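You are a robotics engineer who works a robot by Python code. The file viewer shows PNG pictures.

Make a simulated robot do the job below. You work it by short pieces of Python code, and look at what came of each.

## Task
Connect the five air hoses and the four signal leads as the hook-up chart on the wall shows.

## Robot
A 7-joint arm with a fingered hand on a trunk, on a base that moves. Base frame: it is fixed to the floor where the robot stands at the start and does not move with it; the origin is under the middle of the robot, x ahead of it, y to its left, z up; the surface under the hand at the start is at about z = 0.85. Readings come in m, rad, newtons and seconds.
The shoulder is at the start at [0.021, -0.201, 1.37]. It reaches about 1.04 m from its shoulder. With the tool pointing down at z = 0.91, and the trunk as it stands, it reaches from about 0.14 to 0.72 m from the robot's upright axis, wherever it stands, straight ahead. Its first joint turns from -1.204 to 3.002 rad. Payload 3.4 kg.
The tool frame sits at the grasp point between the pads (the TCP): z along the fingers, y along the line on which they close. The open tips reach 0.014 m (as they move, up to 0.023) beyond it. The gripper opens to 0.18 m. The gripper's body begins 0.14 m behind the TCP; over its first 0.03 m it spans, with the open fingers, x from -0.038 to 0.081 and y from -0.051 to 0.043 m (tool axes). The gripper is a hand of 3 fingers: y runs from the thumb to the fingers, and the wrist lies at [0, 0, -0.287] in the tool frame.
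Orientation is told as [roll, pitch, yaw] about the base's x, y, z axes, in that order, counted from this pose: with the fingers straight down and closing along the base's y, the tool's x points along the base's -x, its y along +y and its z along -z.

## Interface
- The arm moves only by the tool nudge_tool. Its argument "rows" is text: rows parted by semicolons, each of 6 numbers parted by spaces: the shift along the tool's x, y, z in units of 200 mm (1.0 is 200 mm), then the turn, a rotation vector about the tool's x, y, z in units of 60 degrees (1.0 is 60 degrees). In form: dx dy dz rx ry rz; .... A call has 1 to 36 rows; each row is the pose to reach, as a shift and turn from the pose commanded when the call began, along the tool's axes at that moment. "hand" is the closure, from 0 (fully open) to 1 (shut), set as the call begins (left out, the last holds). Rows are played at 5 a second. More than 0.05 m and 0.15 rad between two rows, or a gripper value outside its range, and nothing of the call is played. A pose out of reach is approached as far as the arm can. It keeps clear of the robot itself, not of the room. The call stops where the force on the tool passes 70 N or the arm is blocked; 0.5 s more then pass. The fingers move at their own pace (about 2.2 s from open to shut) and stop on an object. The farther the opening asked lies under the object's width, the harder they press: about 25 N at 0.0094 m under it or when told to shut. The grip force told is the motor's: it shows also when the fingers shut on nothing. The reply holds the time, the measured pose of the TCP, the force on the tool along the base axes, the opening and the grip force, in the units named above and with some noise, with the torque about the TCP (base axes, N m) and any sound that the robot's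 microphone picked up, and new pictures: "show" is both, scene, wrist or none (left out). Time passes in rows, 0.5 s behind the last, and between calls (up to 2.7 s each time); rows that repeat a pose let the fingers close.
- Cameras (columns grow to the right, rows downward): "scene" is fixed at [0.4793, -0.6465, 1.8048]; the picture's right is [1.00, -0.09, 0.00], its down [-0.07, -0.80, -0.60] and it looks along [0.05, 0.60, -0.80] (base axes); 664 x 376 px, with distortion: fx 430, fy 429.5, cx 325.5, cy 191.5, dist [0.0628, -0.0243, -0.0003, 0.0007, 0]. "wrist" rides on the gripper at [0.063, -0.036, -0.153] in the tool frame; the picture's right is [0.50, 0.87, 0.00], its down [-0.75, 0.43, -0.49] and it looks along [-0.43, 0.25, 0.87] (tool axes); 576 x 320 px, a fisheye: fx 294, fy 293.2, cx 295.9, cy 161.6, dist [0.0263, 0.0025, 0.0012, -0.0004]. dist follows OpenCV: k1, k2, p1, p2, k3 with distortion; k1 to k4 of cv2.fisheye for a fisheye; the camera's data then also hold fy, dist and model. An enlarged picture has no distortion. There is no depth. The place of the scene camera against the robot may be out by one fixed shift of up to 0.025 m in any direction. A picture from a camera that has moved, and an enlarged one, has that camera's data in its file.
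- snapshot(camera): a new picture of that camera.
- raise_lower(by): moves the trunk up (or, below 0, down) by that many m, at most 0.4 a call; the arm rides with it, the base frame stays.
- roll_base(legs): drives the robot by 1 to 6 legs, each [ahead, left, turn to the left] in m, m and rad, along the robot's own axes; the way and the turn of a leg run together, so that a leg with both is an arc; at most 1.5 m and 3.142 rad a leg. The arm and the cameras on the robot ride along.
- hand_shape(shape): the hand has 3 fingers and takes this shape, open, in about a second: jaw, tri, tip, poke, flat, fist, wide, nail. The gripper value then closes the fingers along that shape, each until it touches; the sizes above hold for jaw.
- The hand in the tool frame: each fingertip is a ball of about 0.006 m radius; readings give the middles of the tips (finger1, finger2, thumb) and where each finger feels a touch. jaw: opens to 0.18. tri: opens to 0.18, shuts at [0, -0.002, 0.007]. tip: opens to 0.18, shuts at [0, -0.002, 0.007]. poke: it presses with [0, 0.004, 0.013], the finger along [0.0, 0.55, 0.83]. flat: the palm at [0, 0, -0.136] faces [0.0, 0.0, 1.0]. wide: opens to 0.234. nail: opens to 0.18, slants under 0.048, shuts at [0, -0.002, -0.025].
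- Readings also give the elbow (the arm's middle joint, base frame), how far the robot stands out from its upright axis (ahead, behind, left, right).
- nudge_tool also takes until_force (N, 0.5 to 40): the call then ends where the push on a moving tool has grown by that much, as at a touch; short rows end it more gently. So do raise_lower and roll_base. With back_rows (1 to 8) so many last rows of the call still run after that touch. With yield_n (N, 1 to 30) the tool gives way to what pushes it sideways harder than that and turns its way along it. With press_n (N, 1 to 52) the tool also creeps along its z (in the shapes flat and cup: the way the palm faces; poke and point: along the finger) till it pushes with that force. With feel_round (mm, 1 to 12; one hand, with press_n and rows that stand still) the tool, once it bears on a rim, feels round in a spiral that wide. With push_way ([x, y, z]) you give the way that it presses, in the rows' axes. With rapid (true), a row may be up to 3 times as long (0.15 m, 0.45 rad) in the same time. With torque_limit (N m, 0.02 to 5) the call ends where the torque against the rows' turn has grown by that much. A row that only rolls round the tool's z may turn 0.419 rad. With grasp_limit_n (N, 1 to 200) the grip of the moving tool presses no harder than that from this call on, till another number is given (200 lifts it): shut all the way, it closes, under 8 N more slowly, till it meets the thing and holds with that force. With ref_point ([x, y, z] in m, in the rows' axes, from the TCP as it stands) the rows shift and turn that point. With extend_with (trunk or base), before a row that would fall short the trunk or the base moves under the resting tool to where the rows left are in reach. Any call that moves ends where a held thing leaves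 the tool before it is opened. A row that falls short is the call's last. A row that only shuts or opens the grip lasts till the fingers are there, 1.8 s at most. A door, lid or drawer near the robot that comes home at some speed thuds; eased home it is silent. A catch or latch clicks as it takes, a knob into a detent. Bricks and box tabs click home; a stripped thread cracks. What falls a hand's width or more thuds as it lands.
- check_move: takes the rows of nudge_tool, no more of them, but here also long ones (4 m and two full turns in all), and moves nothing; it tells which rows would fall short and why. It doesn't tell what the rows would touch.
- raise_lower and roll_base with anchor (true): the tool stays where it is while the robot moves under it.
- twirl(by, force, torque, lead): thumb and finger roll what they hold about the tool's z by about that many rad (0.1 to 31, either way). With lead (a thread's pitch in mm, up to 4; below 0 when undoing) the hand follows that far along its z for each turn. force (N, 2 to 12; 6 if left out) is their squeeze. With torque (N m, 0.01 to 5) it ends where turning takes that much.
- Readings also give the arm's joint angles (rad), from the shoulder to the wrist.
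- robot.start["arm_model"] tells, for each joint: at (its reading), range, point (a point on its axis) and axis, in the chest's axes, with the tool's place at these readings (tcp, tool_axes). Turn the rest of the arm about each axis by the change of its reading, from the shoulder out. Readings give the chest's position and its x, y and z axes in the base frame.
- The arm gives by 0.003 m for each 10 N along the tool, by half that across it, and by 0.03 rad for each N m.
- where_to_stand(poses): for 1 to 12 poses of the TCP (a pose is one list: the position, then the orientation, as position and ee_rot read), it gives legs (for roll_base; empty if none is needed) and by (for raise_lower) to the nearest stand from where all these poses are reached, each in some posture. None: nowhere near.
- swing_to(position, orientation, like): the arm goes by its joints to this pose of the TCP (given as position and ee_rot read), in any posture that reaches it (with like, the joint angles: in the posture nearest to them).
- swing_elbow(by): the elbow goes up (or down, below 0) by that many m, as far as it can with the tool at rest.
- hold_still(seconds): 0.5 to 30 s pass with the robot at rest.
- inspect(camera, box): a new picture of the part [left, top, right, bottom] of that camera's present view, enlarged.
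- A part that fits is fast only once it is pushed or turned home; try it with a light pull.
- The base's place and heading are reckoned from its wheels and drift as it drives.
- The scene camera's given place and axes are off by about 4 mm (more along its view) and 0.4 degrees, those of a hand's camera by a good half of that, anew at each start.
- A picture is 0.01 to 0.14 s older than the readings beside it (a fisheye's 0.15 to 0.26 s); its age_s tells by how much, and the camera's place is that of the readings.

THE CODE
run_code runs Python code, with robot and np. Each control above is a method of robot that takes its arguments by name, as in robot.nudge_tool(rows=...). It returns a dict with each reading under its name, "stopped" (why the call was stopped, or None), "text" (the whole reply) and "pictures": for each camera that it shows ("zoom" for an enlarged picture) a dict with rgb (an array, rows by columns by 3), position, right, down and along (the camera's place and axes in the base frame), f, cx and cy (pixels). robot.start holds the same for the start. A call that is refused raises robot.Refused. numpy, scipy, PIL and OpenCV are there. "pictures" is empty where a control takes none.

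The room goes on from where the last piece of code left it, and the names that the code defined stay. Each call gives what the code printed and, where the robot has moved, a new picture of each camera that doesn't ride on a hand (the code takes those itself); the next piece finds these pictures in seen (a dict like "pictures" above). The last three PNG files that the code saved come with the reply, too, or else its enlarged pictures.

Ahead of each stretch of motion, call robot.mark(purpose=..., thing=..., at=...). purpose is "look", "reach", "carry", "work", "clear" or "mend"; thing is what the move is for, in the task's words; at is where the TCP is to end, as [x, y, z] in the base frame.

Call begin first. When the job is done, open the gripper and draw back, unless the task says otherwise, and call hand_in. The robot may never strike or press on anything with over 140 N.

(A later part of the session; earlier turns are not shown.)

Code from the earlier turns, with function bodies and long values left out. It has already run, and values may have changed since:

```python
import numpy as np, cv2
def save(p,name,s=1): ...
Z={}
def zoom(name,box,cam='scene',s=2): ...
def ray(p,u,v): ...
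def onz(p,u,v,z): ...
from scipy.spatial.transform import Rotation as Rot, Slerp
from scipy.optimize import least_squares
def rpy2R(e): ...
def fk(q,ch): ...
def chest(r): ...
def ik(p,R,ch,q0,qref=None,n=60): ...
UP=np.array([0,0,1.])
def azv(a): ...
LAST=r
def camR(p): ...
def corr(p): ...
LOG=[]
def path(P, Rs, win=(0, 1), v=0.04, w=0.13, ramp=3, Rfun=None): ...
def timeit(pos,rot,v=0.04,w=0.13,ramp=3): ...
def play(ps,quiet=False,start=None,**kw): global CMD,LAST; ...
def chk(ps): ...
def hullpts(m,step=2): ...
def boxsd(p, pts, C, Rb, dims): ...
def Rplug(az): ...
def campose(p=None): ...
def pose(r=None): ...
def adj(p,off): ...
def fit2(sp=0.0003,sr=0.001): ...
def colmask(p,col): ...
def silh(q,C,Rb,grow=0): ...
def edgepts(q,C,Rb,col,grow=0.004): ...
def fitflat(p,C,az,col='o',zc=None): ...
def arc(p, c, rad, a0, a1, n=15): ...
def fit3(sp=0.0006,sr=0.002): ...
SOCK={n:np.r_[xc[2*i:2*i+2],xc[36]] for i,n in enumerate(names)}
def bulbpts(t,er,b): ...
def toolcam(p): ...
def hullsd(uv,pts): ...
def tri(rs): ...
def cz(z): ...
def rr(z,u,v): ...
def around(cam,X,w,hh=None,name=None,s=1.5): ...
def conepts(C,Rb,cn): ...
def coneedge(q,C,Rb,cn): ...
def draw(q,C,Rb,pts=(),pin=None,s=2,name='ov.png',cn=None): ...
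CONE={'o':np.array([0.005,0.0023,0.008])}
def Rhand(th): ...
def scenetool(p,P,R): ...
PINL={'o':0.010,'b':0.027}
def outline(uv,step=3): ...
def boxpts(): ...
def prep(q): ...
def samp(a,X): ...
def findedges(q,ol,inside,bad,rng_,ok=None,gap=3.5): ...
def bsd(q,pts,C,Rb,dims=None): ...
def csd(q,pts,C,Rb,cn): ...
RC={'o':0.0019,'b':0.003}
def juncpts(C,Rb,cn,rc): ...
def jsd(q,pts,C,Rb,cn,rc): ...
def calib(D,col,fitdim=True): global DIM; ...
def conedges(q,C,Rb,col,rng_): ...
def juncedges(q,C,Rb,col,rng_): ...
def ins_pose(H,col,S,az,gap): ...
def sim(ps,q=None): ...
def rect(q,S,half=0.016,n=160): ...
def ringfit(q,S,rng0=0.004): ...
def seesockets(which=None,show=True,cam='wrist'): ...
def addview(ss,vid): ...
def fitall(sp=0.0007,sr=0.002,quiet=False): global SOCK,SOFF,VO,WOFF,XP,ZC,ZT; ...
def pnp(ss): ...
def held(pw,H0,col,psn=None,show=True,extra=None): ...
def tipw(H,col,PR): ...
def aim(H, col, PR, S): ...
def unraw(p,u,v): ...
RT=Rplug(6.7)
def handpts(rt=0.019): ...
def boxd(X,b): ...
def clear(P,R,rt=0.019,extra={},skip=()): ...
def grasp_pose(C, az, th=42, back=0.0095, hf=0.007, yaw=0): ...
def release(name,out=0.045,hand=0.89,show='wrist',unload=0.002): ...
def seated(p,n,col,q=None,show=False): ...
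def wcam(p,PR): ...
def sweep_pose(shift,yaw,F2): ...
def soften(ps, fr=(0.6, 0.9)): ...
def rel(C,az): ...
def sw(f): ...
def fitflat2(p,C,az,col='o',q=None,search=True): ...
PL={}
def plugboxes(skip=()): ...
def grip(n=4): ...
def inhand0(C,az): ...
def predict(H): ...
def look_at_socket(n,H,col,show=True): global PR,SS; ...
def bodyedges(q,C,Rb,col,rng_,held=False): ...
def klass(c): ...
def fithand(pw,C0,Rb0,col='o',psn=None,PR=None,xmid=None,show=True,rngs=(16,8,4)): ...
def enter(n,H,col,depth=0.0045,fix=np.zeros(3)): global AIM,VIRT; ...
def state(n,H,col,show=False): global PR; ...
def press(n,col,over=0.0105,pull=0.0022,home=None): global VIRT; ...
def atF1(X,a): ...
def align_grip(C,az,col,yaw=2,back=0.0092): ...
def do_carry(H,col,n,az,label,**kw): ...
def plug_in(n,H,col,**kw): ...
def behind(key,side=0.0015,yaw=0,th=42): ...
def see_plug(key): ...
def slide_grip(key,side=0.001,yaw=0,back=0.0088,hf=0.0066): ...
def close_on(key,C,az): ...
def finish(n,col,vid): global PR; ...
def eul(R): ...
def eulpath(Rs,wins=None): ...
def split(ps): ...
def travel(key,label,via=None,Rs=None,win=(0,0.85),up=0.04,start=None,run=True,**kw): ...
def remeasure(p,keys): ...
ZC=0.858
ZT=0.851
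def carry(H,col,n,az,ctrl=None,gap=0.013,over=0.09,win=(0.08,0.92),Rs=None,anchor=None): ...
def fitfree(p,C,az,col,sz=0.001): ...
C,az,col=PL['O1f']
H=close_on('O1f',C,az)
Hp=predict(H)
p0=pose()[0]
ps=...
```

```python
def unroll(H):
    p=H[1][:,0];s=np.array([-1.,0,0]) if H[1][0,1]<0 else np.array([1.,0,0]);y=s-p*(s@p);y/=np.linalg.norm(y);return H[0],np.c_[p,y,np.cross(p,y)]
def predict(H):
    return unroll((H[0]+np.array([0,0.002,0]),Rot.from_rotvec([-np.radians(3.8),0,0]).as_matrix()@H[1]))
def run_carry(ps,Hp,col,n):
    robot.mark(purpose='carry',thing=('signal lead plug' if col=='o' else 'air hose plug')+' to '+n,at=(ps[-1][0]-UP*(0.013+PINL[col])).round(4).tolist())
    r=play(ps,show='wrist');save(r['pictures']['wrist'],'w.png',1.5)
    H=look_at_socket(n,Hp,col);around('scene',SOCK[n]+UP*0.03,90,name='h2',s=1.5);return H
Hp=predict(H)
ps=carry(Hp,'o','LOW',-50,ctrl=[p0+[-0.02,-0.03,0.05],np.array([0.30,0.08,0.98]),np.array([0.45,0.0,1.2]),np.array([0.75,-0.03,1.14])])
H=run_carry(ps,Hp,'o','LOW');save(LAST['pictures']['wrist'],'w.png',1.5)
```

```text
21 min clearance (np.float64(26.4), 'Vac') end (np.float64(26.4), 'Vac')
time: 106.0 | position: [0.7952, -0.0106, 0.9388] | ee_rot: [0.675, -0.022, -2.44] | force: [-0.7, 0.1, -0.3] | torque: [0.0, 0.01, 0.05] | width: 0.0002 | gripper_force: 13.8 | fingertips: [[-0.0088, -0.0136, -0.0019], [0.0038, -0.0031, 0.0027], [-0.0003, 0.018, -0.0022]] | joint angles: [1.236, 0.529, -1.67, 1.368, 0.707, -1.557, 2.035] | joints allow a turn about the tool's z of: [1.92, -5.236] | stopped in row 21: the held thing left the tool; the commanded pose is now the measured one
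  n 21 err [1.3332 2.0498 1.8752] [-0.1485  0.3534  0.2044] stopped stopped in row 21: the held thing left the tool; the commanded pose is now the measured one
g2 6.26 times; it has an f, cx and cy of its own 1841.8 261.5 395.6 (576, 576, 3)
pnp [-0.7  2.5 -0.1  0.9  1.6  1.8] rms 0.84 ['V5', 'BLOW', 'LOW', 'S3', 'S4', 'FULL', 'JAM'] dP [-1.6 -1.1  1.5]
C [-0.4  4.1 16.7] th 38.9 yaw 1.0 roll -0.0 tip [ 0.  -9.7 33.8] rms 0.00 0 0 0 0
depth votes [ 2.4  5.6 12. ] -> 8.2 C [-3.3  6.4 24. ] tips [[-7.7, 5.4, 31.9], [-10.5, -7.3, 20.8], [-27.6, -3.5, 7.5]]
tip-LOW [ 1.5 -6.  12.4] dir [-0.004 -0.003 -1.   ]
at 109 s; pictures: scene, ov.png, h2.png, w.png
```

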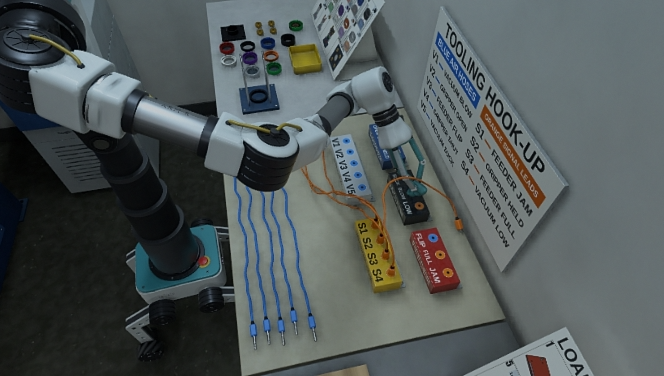

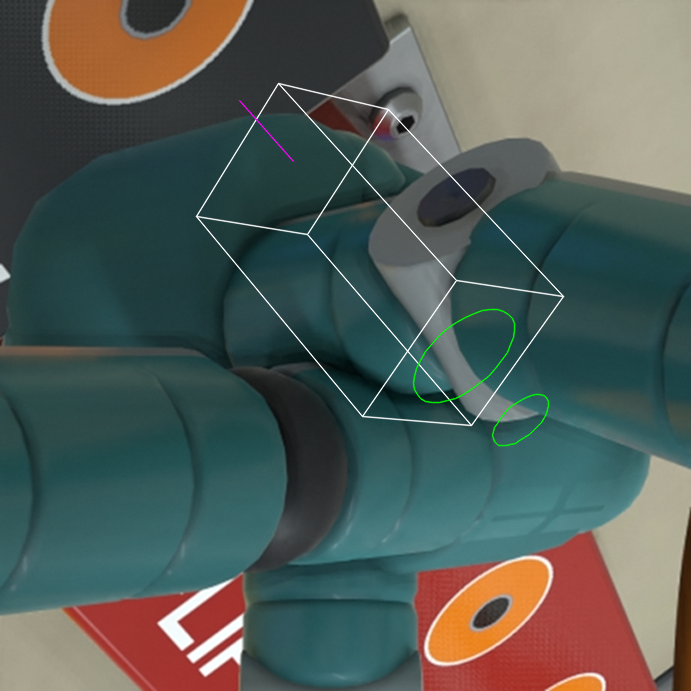

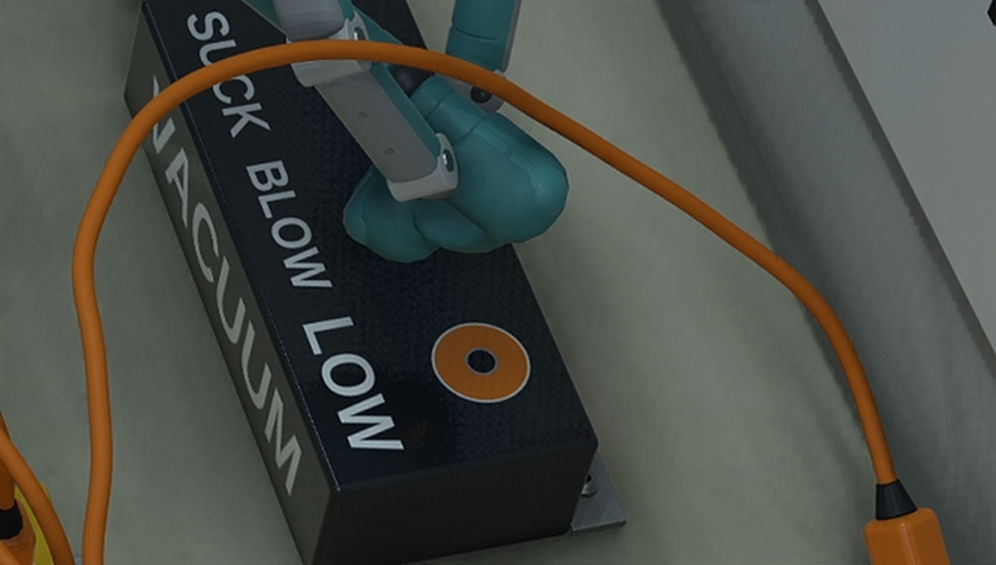

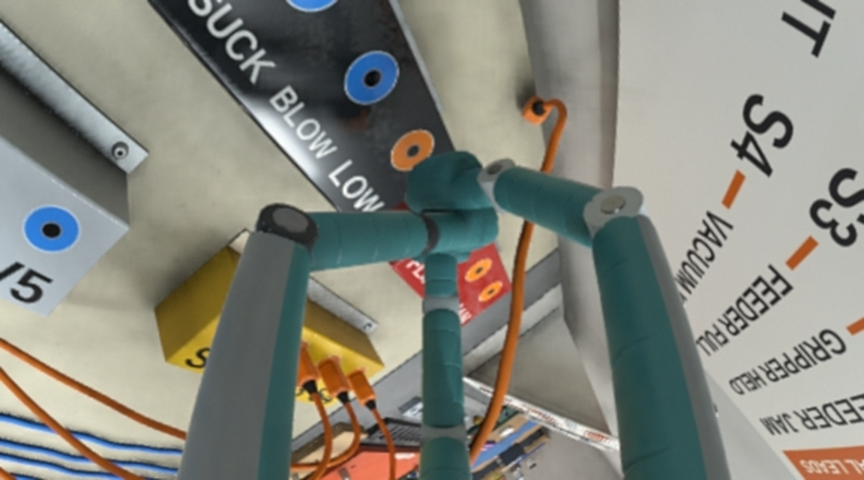

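```python
zoom('h2',[425,195,495,245],s=1.5);zoom('g1',[325,40,405,120],'wrist',1.3);zoom('h3',[340,140,500,290],s=2)
print(LAST['text'])
```

```text
h2 7.55 times; it has an f, cx and cy of its own 3246.7 -675.7 -26.3 (377, 664, 3)
g1 6.20 times; it has an f, cx and cy of its own 1823.5 -177.8 836.5 (576, 576, 3)
h3 2.51 times; it has an f, cx and cy of its own 1081.1 96.7 129.3 (377, 664, 3)
time: 106.0
position: [0.7952, -0.0106, 0.9388]
ee_rot: [0.675, -0.022, -2.44]
force: [-0.7, 0.1, -0.3]
torque: [0.0, 0.01, 0.05]
width: 0.0002
gripper_force: 13.8
shape: jaw
fingertips: [[-0.0088, -0.0136, -0.0019], [0.0038, -0.0031, 0.0027], [-0.0003, 0.018, -0.0022]]
joint angles: [1.236, 0.529, -1.67, 1.368, 0.707, -1.557, 2.035]
elbow: [0.4357, -0.1273, 1.2468]
joints allow a turn about the tool's z of: [1.92, -5.236]
trunk travel left (down, up): [-0.472, 0.07]
robot x, y, heading: [0.0272, 0.1753, 0.174]
stands out: [0.755, 0.275, 0.265, 0.448]
chest position: [0.0365, 0.1688, 1.3665]
chest axes: [[0.985, 0.1723, -0.006], [-0.1723, 0.985, 0.0037], [0.0066, -0.0026, 1.0]]
stopped in row 21: the held thing left the tool; the commanded pose is now the measured one
at 112 s; pictures: h2.png, g1.png, h3.png
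```

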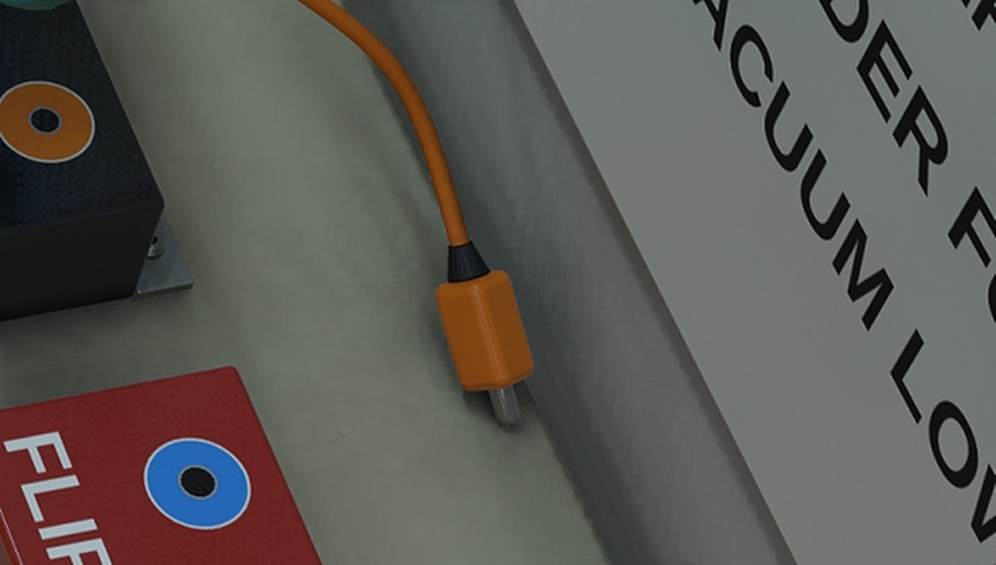

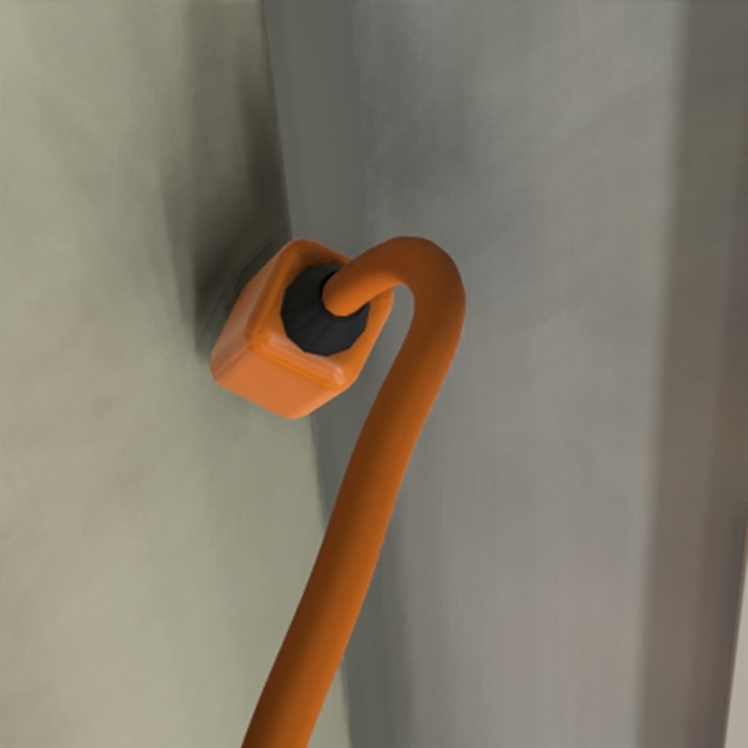

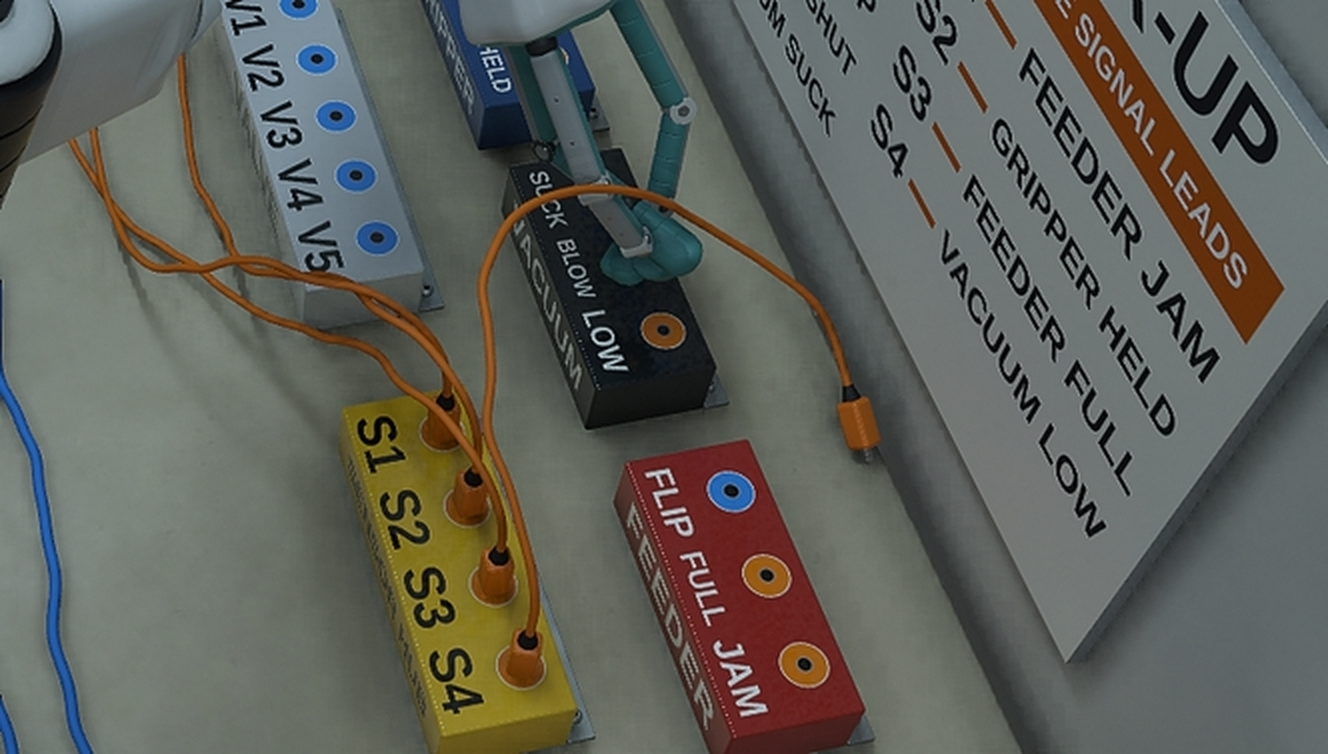

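```python
def curve3d(qs,spts,wrays):
    sp=np.array(spts,float);t=np.r_[0,np.cumsum(np.linalg.norm(np.diff(sp,axis=0),axis=1))];tt=np.linspace(0,t[-1],600)
    S=np.c_[np.interp(tt,t,sp[:,0]),np.interp(tt,t,sp[:,1])];out=[]
    for o,d in wrays:
        c=[tri([(o,d),(qs['position'],ray(qs,*s))]) for s in S];e=np.array([x[1][0] for x in c])
        out.append([(c[k][0].round(3).tolist(),round(e[k]*1000,1)) for k in range(1,599) if e[k]<e[k-1] and e[k]<=e[k+1] and e[k]<0.003])
    return out
pw=robot.snapshot(camera='wrist')['pictures']['wrist'];qw=corr(pw)
sp=np.array([(530,635),(535,590),(520,520),(495,450),(487,400),(488,340),(483,290),(492,245),(520,210),(570,192),(610,187),(650,197),(700,222),(760,260),(805,292),(830,335),(848,388)])/2
wr=[(qw['position'],camR(qw)@unraw(pw,u/1.5,v/1.5)) for u,v in [(541,107),(561,108),(553,152),(528,225),(520,270),(512,335),(497,405),(478,450),(378,415),(390,450),(394,475)]]
for o in curve3d(corr(Z['h3']),sp,wr): print(o)
q1=corr(Z['g1']);q2=corr(Z['h2'])
print('cone end',tri([(q1['position'],ray(q1,340/1.3,297/1.3)),(q2['position'],ray(q2,460/1.5,243/1.5))]))
print('pin tip on table',onz(q2,510/1.5,420/1.5,ZT+0.002),onz(q2,510/1.5,420/1.5,ZT+0.002)@RT[:,0],'edge',onz(q2,580/1.5,500/1.5,ZT)@RT[:,0])
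print('chart lower edge',curve3d(q2,[(515/1.5,0),(797/1.5,565/1.5)],[(q1['position'],ray(q1,665/1.3,400/1.3))]))
P,R=pose();X,rad=handpts(0.0);print((P+X@R.T)[[0,8,17,27,35,44,54,62,71]])
```

```text
[([0.859, -0.01, 0.919], np.float64(0.0))]
[([0.874, -0.022, 0.915], np.float64(0.5))]
[([0.851, -0.02, 0.936], np.float64(0.0))]
[([0.816, -0.012, 0.963], np.float64(0.0))]
[([0.803, -0.013, 0.975], np.float64(0.1))]
[([0.787, -0.016, 0.992], np.float64(0.1))]
[([0.77, -0.021, 1.007], np.float64(0.1))]
[([0.756, -0.023, 1.016], np.float64(0.0))]
[([0.698, -0.189, 0.935], np.float64(0.4)), ([0.737, -0.007, 0.992], np.float64(0.1))]
[([0.692, -0.195, 0.961], np.float64(0.0)), ([0.733, -0.015, 1.002], np.float64(0.1))]
[([0.688, -0.184, 0.981], np.float64(0.0)), ([0.728, -0.021, 1.008], np.float64(0.0))]
cone end (array([ 0.8957, -0.0568,  0.878 ]), [np.float64(0.00031685441673765495), np.float64(0.0003168544167376427)])
pin tip on table [ 0.9039 -0.0903  0.853 ] 0.8871968573722977 edge 0.8953813445030318
chart lower edge [[([0.929, -0.082, 0.895], np.float64(0.0))]]
[[ 0.799  -0.0139  0.9339]
 [ 0.8174  0.0089  0.966 ]
 [ 0.8167  0.0395  1.0118]
 [ 0.799  -0.0139  0.9339]
 [ 0.7746 -0.0272  0.9674]
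 [ 0.7464 -0.0199  1.0141]
 [ 0.799  -0.0139  0.9339]
 [ 0.771   0.0193  0.9363]
 [ 0.7405  0.0565  0.963 ]]
at 116 s; pictures: none, as the robot has not moved
```

```python
KN=np.array([0,0.027,-0.073])
def kpose(K,tilt,az): R=rpy2R(np.radians([tilt,0,az-90]));return np.array(K)-R@KN,R
def through(way,v=0.025,w=0.1,ramp=3):
    from scipy.interpolate import PchipInterpolator
    P=np.array([x[0] for x in way]);E=np.array([eul(x[1]) for x in way]);t=np.r_[0,np.cumsum(np.linalg.norm(np.diff(P,axis=0),axis=1)+0.1*np.linalg.norm(np.diff(E,axis=0),axis=1)+1e-6)]
    from scipy.interpolate import CubicSpline
    s=np.linspace(0,t[-1],401);return timeit(CubicSpline(t,P,bc_type='natural')(s),Rot.from_matrix([rpy2R(e) for e in PchipInterpolator(t,E)(s)]),v,w,ramp)
P,R=pose();print(P+R@KN)
ps=through([(P,R),kpose([0.765,-0.015,1.04],60,-52),kpose([0.745,-0.07,1.09],76,-56),kpose([0.74,-0.17,1.11],78,-60)],v=0.025,w=0.11)
print(min(clear(*x,0.011) for x in ps));chk(ps);print(np.c_[sim(ps),[x[0] for x in ps]][::2].round(2))
```

```text
[0.7817 0.0095 1.0132]
(np.float64(31.3), 'Vac')
14 every row is in reach
fingertips at the last pose, as now bent (base frame): [[0.756, -0.229, 1.053], [0.78, -0.223, 1.063], [0.773, -0.228, 1.092]]
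[[ 1.23  0.54 -1.68  1.37  0.68 -1.55  2.05  0.    0.44 -0.13  1.25  0.8  -0.01  0.94]
 [ 1.22  0.54 -1.75  1.4   0.54 -1.62  2.14  0.    0.44 -0.13  1.24  0.8  -0.03  0.96]
 [ 1.23  0.55 -1.83  1.42  0.4  -1.73  2.22  0.    0.43 -0.14  1.24  0.79 -0.06  0.99]
 [ 1.24  0.58 -1.89  1.44  0.3  -1.84  2.25  0.    0.43 -0.15  1.25  0.79 -0.09  1.02]
 [ 1.26  0.65 -1.91  1.49  0.26 -1.88  2.25  0.    0.42 -0.17  1.26  0.78 -0.13  1.05]
 [ 1.27  0.73 -1.92  1.51  0.24 -1.87  2.25  0.    0.41 -0.2   1.27  0.78 -0.18  1.06]
 [ 1.28  0.79 -1.92  1.52  0.23 -1.83  2.25  0.    0.4  -0.22  1.27  0.77 -0.22  1.07]]
at 118 s; pictures: scene
```

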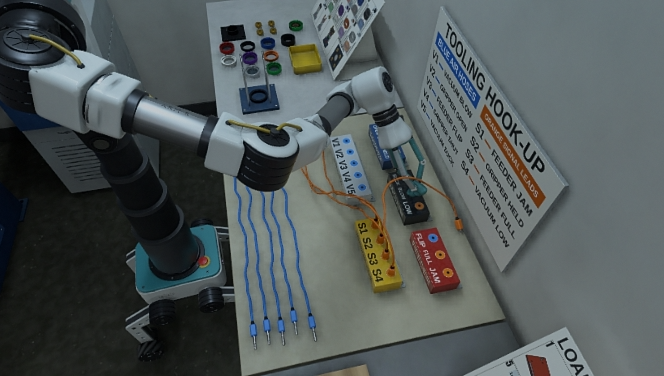

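```python
ps=through([(P,R),kpose([0.765,-0.012,1.035],62,-52),kpose([0.745,-0.07,1.085],80,-56)],v=0.025,w=0.11)
robot.mark(purpose='mend',thing='dropped signal lead',at=ps[-1][0].round(4).tolist())
r=play(ps,show='wrist');save(r['pictures']['wrist'],'w.png',1.5);zoom('h3',[330,120,500,300],s=2)
```

```text
time: 120.3 | position: [0.7828, -0.1239, 1.0459] | ee_rot: [1.396, 0.002, -2.549] | force: [0.9, 0.0, -0.1] | torque: [0.0, -0.02, 0.0] | width: 0.0002 | gripper_force: 15.9 | fingertips: [[-0.0148, -0.0166, -0.0026], [0.0084, -0.0058, 0.0018], [-0.0002, 0.023, -0.0032]] | joint angles: [1.248, 0.604, -1.944, 1.443, 0.223, -1.913, 2.276] | joints allow a turn about the tool's z of: [1.396, -5.585]
  n 10 err [-0.5492  0.0507  1.6181] [ 0.0263 -0.0488 -0.0162] stopped None
h3 2.10 times; it has an f, cx and cy of its own 901.3 146.3 149.7 (377, 664, 3)
at 121 s; pictures: scene, w.png, h3.png
```

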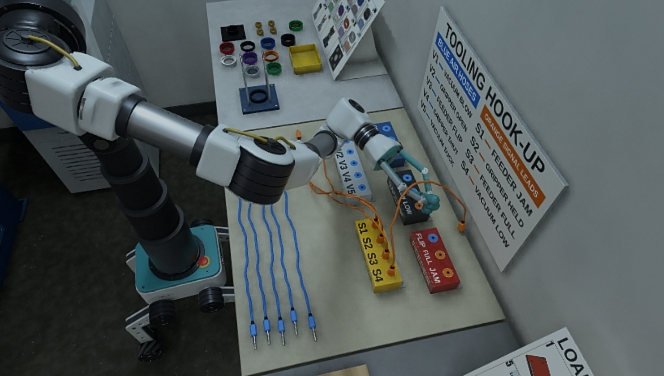

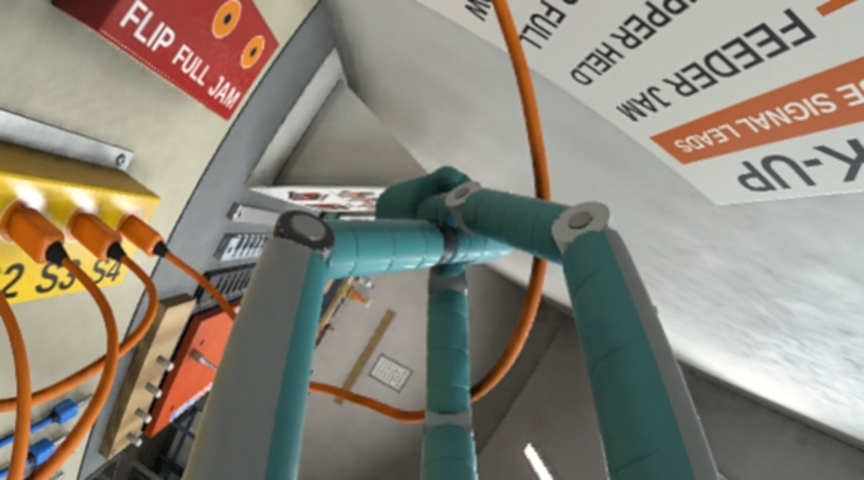

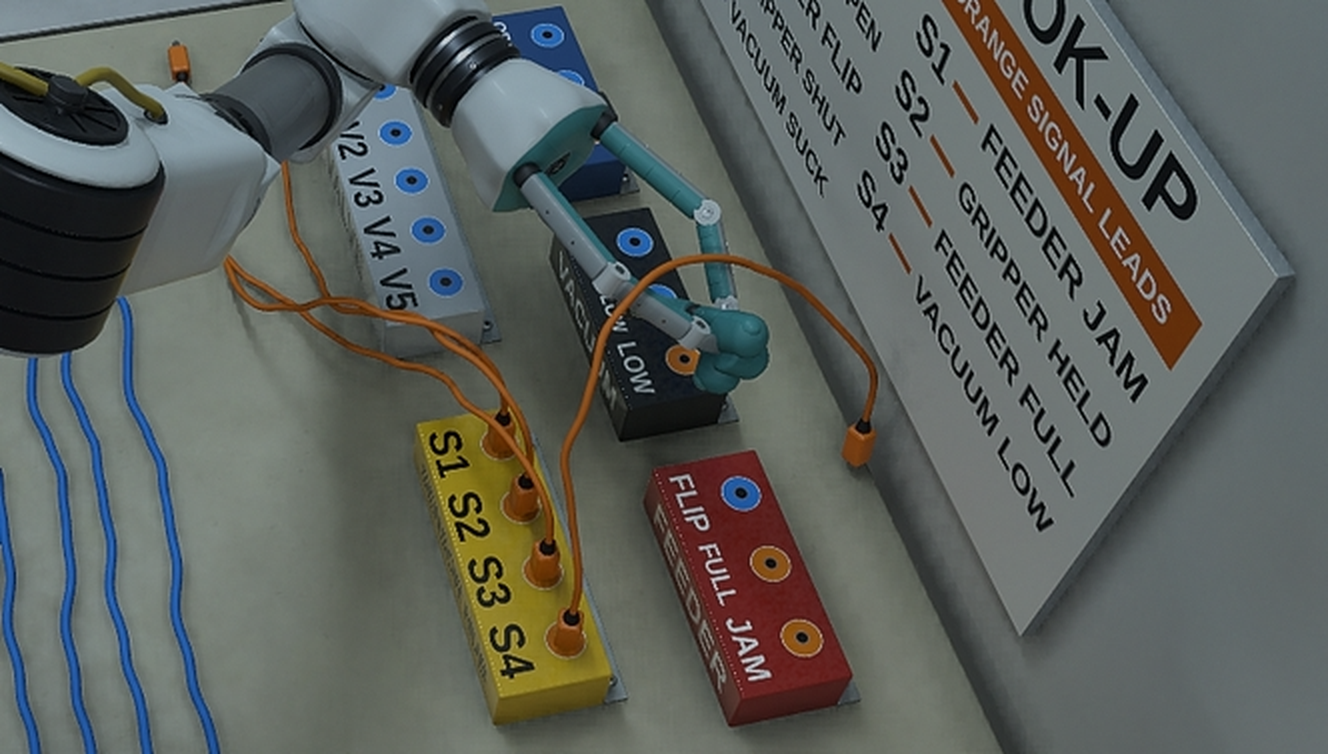

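```python
KN=np.array([-0.048,0.028,-0.062]);P,R=pose();K0=P+R@KN;print(K0)
def orb(a,rad,z,tilt,az): return kpose(np.r_[(SOCK['S4']+azv(a)*rad)[:2],z],tilt,az)
way=[(P,R),orb(88,0.105,1.14,80,-52),orb(110,0.105,1.18,78,-30),orb(145,0.11,1.18,76,8),orb(178,0.115,1.165,74,42)]
ps=through(way,v=0.022,w=0.1)
print(min(clear(*x,0.011) for x in ps));chk(ps);print(np.c_[sim(ps),[x[0] for x in ps]][::2].round(2))
```

```text
[ 0.7109 -0.1058  1.0856]
(np.float64(86.4), 'plug S1')
22 every row is in reach
fingertips at the last pose, as now bent (base frame): [[0.589, -0.146, 1.104], [0.579, -0.123, 1.113], [0.587, -0.127, 1.143]]
[[ 1.26  0.62 -1.94  1.46  0.23 -1.91  2.27  0.    0.43 -0.16  1.25  0.78 -0.12  1.05]
 [ 1.31  0.67 -1.93  1.58  0.21 -1.94  2.23  0.    0.43 -0.18  1.27  0.77 -0.12  1.09]
 [ 1.36  0.78 -1.96  1.8   0.13 -1.93  2.18  0.    0.41 -0.21  1.29  0.76 -0.11  1.12]
 [ 1.4   0.91 -2.01  1.99  0.01 -1.83  2.13  0.    0.39 -0.26  1.31  0.74 -0.1   1.14]
 [ 1.43  1.06 -2.07  2.15 -0.13 -1.67  2.08  0.    0.35 -0.3   1.32  0.72 -0.09  1.14]
 [ 1.44  1.22 -2.12  2.24 -0.3  -1.45  2.04  0.    0.3  -0.34  1.33  0.69 -0.08  1.14]
 [ 1.45  1.41 -2.16  2.28 -0.48 -1.16  2.03  0.    0.24 -0.37  1.34  0.67 -0.08  1.14]
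 [ 1.45  1.59 -2.16  2.25 -0.68 -0.8   2.09  0.    0.17 -0.39  1.35  0.65 -0.09  1.14]
 [ 1.53  1.74 -2.16  2.13 -1.06 -0.39  2.39  0.    0.11 -0.4   1.35  0.63 -0.1   1.13]
 [ 0.35  1.84 -1.01  2.   -1.85 -0.44  2.98  0.11  0.14 -0.39  1.44  0.61 -0.11  1.13]
 [-0.65  2.33 -0.64  1.86 -1.62 -1.2   2.98  0.14  0.31 -0.28  1.55  0.59 -0.13  1.12]]
at 123 s; pictures: scene
```

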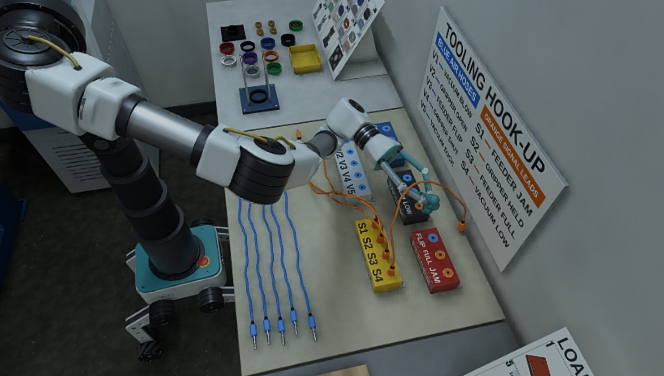

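```python
def lowelbow(q,P,R,z):
    ch=chest(LAST)
    for it in range(200):
        pp,RR_,ps_,axs=fk(q,ch);J=np.vstack([np.cross(axs,pp-ps_).T,axs.T]);n=np.linalg.svd(J)[2][-1]
        dz=(fk(q+1e-3*n,ch)[2][3][2]-ps_[3][2])/1e-3
        if abs(ps_[3][2]-z)<0.004: break
        q,e=ik(P,R,ch,q+0.02*n*np.sign(dz*(z-ps_[3][2])),qref=None,n=3)
    return q
way=[(P,R),orb(88,0.105,1.14,78,-52),orb(110,0.105,1.175,72,-30),orb(145,0.11,1.175,66,8),orb(178,0.115,1.16,66,42)]
ps=through(way,v=0.022,w=0.1)
for z in (1.15,1.08):
    q=lowelbow(np.array(LAST['joint angles']),P,R,z);print(q.round(2));print(np.c_[sim(ps,q),[x[0] for x in ps]][::2].round(2))
```

```text
[ 0.88  0.57 -1.35  1.34 -0.25 -1.86  1.94]
[[ 0.89  0.58 -1.34  1.36 -0.25 -1.87  1.92  0.    0.38 -0.15  1.16  0.78 -0.12  1.05]
 [ 0.9   0.63 -1.32  1.5  -0.23 -1.9   1.86  0.    0.38 -0.17  1.17  0.77 -0.12  1.09]
 [ 0.9   0.75 -1.3   1.75 -0.21 -1.89  1.78  0.    0.37 -0.21  1.18  0.75 -0.1   1.12]
 [ 0.86  0.89 -1.29  1.97 -0.19 -1.79  1.74  0.    0.34 -0.26  1.2   0.74 -0.09  1.13]
 [ 0.82  1.04 -1.29  2.15 -0.17 -1.63  1.72  0.    0.31 -0.3   1.22  0.71 -0.09  1.13]
 [ 0.77  1.22 -1.29  2.28 -0.16 -1.41  1.71  0.    0.26 -0.34  1.26  0.69 -0.08  1.13]
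 [ 0.73  1.42 -1.31  2.35 -0.19 -1.12  1.74  0.    0.22 -0.38  1.31  0.66 -0.08  1.13]
 [ 0.69  1.61 -1.34  2.33 -0.34 -0.77  1.84  0.    0.17 -0.4   1.36  0.64 -0.09  1.12]
 [ 0.78  1.75 -1.45  2.2  -0.73 -0.38  2.17  0.    0.13 -0.4   1.4   0.62 -0.1   1.12]
 [ 1.94  1.92 -2.36  2.05 -0.98  0.16  2.17  0.    0.06 -0.4   1.31  0.6  -0.12  1.11]
 [ 2.15  2.03 -2.46  1.94 -0.84  0.47  1.9   0.    0.04 -0.39  1.26  0.58 -0.13  1.11]]
[ 0.63  0.4  -0.84  1.26 -0.67 -1.7   1.67]
[[ 0.63  0.41 -0.83  1.28 -0.67 -1.71  1.66  0.    0.34 -0.11  1.08  0.78 -0.12  1.05]
 [ 0.63  0.44 -0.81  1.43 -0.65 -1.74  1.56  0.    0.34 -0.12  1.09  0.77 -0.12  1.09]
 [ 0.57  0.53 -0.78  1.68 -0.58 -1.74  1.44  0.    0.32 -0.15  1.09  0.75 -0.1   1.12]
 [ 0.48  0.64 -0.74  1.92 -0.48 -1.67  1.36  0.    0.29 -0.2   1.09  0.74 -0.09  1.13]
 [ 0.38  0.77 -0.7   2.12 -0.37 -1.56  1.32  0.    0.26 -0.25  1.1   0.71 -0.09  1.13]
 [ 0.24  0.94 -0.62  2.27 -0.24 -1.4   1.32  0.    0.22 -0.3   1.14  0.69 -0.08  1.13]
 [ 0.02  1.17 -0.47  2.36 -0.15 -1.14  1.39  0.    0.18 -0.36  1.2   0.66 -0.08  1.13]
 [-0.5   1.27  0.    2.37 -0.12 -0.8   1.36  0.    0.13 -0.38  1.25  0.64 -0.09  1.12]
 [-0.88  1.19  0.41  2.35  0.07 -0.47  1.09  0.    0.07 -0.39  1.26  0.62 -0.1   1.12]
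 [-1.13  1.18  0.75  2.33  0.56 -0.19  0.6   0.07  0.05 -0.39  1.29  0.6  -0.12  1.11]
 [-1.13  1.17  0.75  1.98 -0.64  0.39  1.73  0.02  0.04 -0.39  1.29  0.58 -0.13  1.11]]
at 123 s; pictures: none, as the robot has not moved
```

```python
way=[(P,R),orb(88,0.105,1.14,80,-52),orb(110,0.105,1.175,78,-30),orb(145,0.12,1.175,74,2)]
ps=through(way,v=0.022,w=0.1);chk(ps)
robot.mark(purpose='mend',thing='dropped signal lead',at=ps[-1][0].round(4).tolist())
r=play(ps,show='wrist');print(r['elbow']);save(r['pictures']['wrist'],'w.png',1.5);zoom('h3',[270,100,470,300],s=2)
```

```text
15 every row is in reach
fingertips at the last pose, as now bent (base frame): [[0.638, -0.101, 1.114], [0.645, -0.077, 1.124], [0.649, -0.085, 1.153]]
time: 129.2 | position: [0.6467, -0.0857, 1.1296] | ee_rot: [1.296, 0.004, -1.537] | force: [0.7, -0.9, -1.8] | torque: [0.01, 0.03, 0.0] | width: 0.0002 | gripper_force: 16.2 | fingertips: [[-0.0148, -0.0166, -0.0026], [0.0084, -0.0058, 0.0018], [-0.0006, 0.0227, -0.0027]] | joint angles: [1.381, 1.48, -2.115, 2.325, -0.518, -1.065, 1.995] | joints allow a turn about the tool's z of: [1.047, -5.061]
  n 15 err [ 0.6785 -0.4897  1.0831] [ 0.1063 -0.2088 -0.1333] stopped None
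[0.2086, -0.3883, 1.3373]
h3 1.89 times; it has an f, cx and cy of its own 812.3 248.8 172.2 (377, 664, 3)
at 129 s; pictures: scene, w.png, h3.png
```

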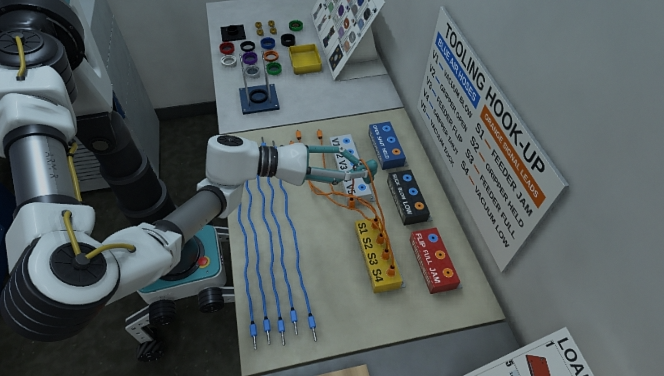

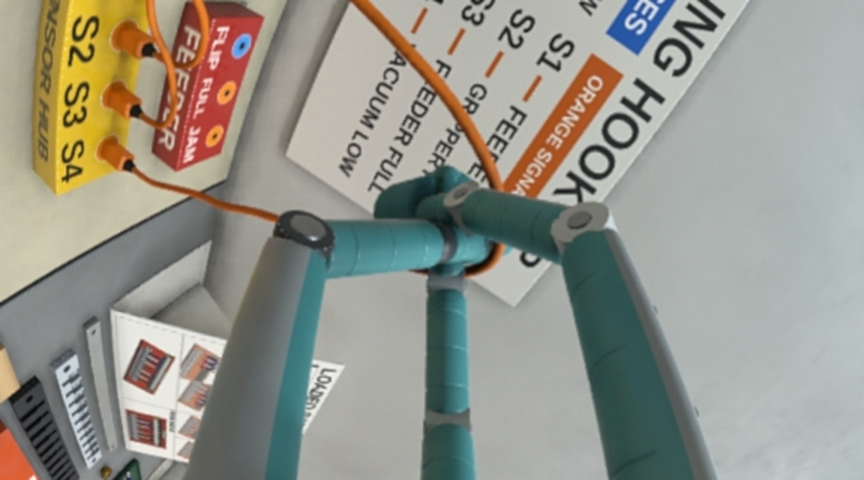

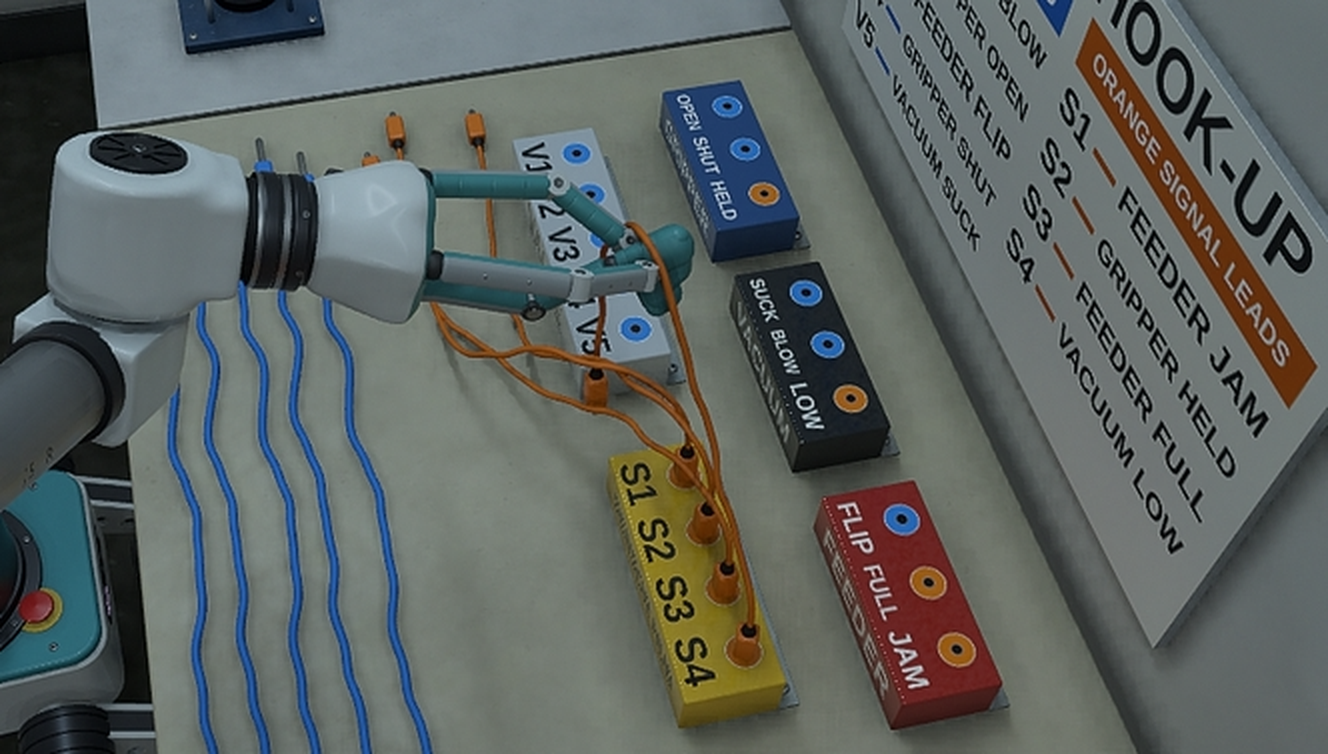

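```python
import inspect as _i, types
names=[k for k,v in globals().items() if isinstance(v,types.FunctionType)]
print(names)
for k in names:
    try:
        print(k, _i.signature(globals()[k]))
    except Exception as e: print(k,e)
s=robot.snapshot(camera='scene'); w=robot.snapshot(camera='wrist')
from PIL import Image
Image.fromarray(s['pictures']['scene']['rgb']).resize((1328,752),Image.LANCZOS).save('sc.png')
Image.fromarray(w['pictures']['wrist']['rgb']).resize((1152,640),Image.LANCZOS).save('wr.png')
print(s['text'])
```

```text
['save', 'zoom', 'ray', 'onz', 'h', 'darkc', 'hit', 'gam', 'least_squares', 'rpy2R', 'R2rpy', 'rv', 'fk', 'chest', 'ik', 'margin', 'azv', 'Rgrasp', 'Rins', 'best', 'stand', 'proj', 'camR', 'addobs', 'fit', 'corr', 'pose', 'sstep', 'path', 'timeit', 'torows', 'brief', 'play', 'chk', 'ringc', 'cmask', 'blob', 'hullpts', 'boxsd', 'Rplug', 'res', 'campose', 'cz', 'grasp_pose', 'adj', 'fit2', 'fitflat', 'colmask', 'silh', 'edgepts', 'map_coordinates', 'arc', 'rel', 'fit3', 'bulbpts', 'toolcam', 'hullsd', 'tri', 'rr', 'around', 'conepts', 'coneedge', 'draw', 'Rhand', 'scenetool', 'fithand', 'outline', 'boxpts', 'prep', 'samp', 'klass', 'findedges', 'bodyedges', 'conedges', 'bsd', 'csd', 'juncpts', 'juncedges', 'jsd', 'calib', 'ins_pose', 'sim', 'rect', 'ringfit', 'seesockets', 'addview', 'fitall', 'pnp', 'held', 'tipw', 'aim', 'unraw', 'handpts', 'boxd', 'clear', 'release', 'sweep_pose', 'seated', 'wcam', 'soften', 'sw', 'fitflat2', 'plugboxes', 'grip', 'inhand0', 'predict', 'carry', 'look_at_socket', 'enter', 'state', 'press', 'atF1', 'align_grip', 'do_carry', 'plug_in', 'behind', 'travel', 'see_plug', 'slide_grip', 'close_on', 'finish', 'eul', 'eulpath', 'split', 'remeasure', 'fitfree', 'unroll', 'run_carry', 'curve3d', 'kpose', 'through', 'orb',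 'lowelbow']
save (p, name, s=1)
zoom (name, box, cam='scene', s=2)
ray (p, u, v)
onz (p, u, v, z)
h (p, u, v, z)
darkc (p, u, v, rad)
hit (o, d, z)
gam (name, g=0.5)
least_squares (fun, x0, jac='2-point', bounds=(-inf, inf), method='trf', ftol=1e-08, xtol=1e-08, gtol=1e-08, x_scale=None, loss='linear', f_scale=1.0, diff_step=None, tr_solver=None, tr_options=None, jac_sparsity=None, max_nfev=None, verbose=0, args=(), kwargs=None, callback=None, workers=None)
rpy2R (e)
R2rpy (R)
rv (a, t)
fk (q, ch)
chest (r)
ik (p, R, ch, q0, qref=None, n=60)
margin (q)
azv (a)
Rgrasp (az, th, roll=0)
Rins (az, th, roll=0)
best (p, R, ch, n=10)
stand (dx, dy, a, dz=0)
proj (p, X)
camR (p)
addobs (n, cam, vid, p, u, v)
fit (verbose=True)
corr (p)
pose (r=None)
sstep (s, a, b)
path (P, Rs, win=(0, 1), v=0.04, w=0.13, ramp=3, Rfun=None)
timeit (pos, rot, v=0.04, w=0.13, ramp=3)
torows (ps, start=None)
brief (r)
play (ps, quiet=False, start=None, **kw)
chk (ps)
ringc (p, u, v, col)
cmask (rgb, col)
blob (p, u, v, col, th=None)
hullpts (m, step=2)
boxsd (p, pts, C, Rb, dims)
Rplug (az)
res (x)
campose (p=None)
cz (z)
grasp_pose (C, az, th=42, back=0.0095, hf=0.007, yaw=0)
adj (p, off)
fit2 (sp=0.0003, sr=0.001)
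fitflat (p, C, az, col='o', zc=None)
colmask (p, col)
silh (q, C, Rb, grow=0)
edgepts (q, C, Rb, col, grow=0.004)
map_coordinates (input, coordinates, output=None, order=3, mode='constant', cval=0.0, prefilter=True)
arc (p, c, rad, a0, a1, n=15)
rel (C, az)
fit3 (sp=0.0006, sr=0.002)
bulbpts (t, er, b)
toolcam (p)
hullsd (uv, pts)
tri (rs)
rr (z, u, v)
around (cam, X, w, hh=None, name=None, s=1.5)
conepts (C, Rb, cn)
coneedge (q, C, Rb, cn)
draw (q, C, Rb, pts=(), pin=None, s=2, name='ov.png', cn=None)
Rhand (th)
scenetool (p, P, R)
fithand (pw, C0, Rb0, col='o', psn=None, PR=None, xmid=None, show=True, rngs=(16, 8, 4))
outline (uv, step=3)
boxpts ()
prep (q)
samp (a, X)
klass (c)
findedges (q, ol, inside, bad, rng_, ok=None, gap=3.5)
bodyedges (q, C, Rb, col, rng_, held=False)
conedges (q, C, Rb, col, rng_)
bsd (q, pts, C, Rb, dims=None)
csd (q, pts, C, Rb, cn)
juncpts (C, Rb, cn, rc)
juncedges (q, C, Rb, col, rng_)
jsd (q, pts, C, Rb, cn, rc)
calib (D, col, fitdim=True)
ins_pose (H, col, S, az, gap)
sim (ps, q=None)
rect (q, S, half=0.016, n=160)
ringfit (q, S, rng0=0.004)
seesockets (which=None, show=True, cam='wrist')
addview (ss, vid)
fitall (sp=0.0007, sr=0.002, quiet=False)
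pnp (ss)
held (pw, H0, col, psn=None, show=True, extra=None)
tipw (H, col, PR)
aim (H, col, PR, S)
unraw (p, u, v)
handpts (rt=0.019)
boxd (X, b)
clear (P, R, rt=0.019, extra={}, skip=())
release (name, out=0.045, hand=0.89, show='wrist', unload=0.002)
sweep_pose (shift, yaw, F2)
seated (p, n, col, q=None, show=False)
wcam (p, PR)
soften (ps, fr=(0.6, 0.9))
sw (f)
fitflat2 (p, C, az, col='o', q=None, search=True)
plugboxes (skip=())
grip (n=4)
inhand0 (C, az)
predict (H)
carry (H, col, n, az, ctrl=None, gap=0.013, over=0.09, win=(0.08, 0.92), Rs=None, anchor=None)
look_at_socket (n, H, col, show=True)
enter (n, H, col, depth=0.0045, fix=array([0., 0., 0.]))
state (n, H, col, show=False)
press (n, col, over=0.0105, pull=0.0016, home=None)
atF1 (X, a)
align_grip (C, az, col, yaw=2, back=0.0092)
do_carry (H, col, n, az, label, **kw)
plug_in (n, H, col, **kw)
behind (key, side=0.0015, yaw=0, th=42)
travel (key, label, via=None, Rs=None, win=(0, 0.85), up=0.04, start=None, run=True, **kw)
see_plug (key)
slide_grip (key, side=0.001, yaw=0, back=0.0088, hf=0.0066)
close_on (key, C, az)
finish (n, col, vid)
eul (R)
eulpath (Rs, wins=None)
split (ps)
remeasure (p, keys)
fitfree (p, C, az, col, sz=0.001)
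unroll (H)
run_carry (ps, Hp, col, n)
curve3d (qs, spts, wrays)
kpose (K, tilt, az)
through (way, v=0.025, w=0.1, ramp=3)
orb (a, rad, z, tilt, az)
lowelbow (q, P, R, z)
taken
at 129 s; pictures: sc.png, wr.png
```

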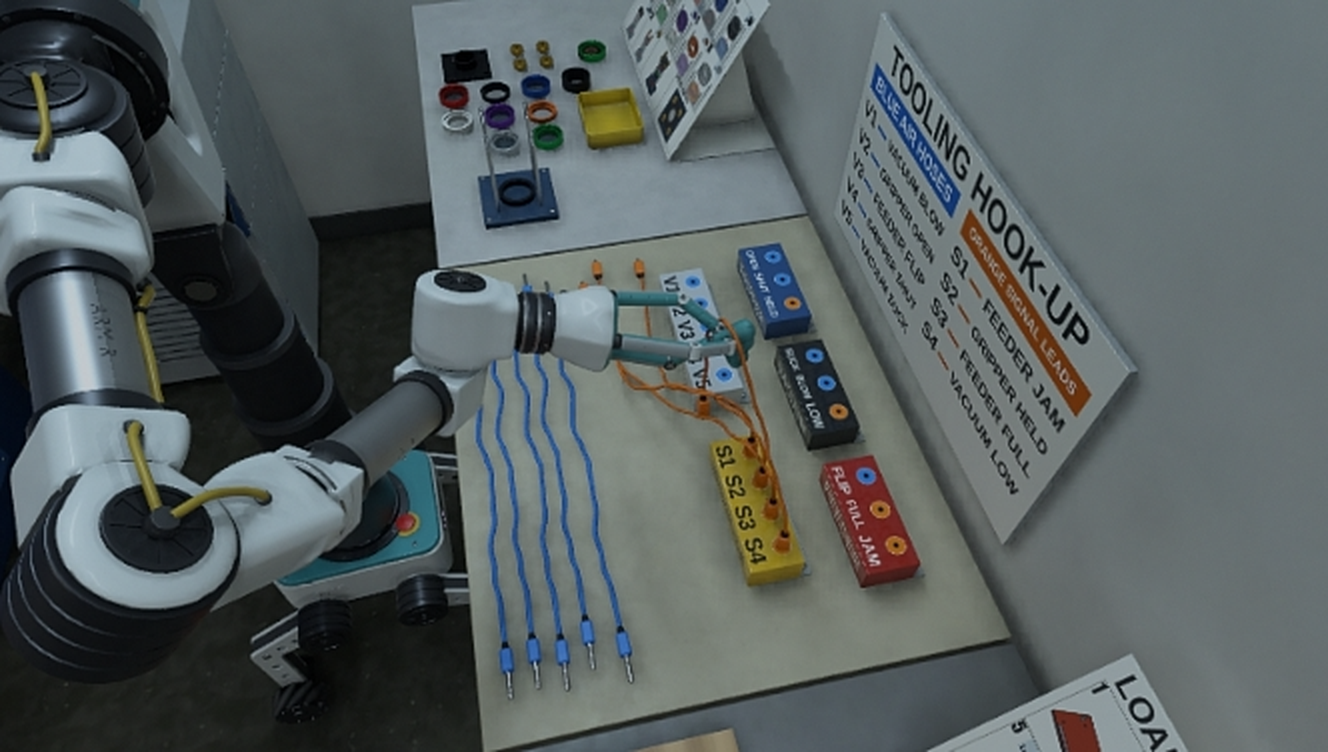

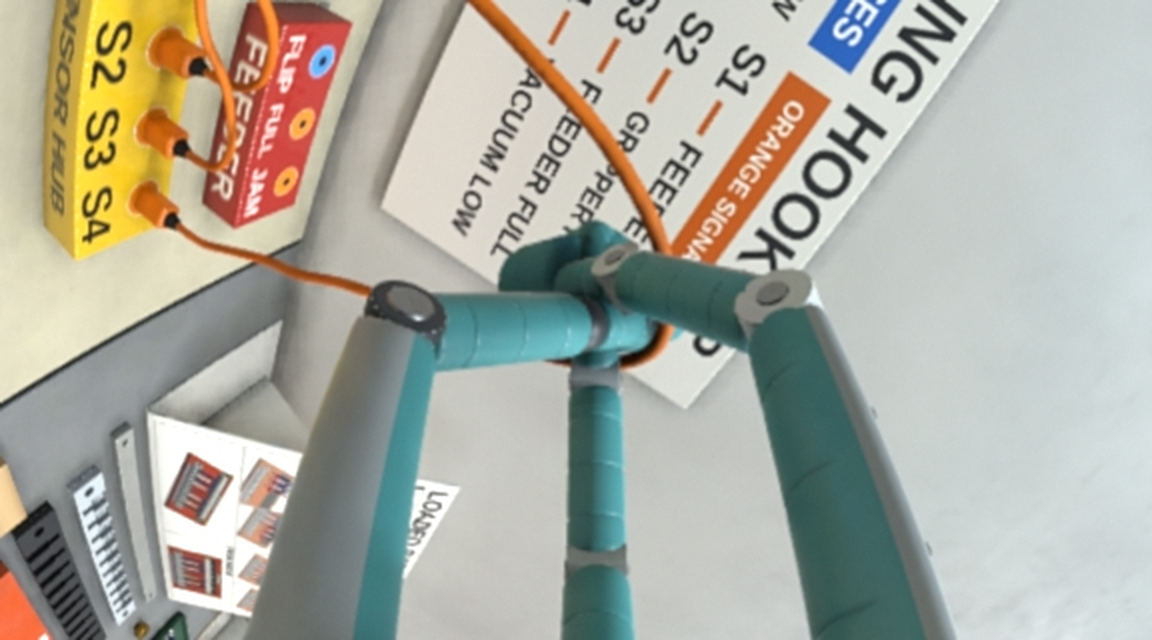

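```python
z=zoom('z1.png',[295,140,415,290],'scene',2)
print(z['rgb'].shape)
```

```text
z1.png 2.51 times; it has an f, cx and cy of its own 1081.1 258.2 129.3 (377, 664, 3)
(377, 664, 3)
at 129 s; pictures: z1.png.png
```

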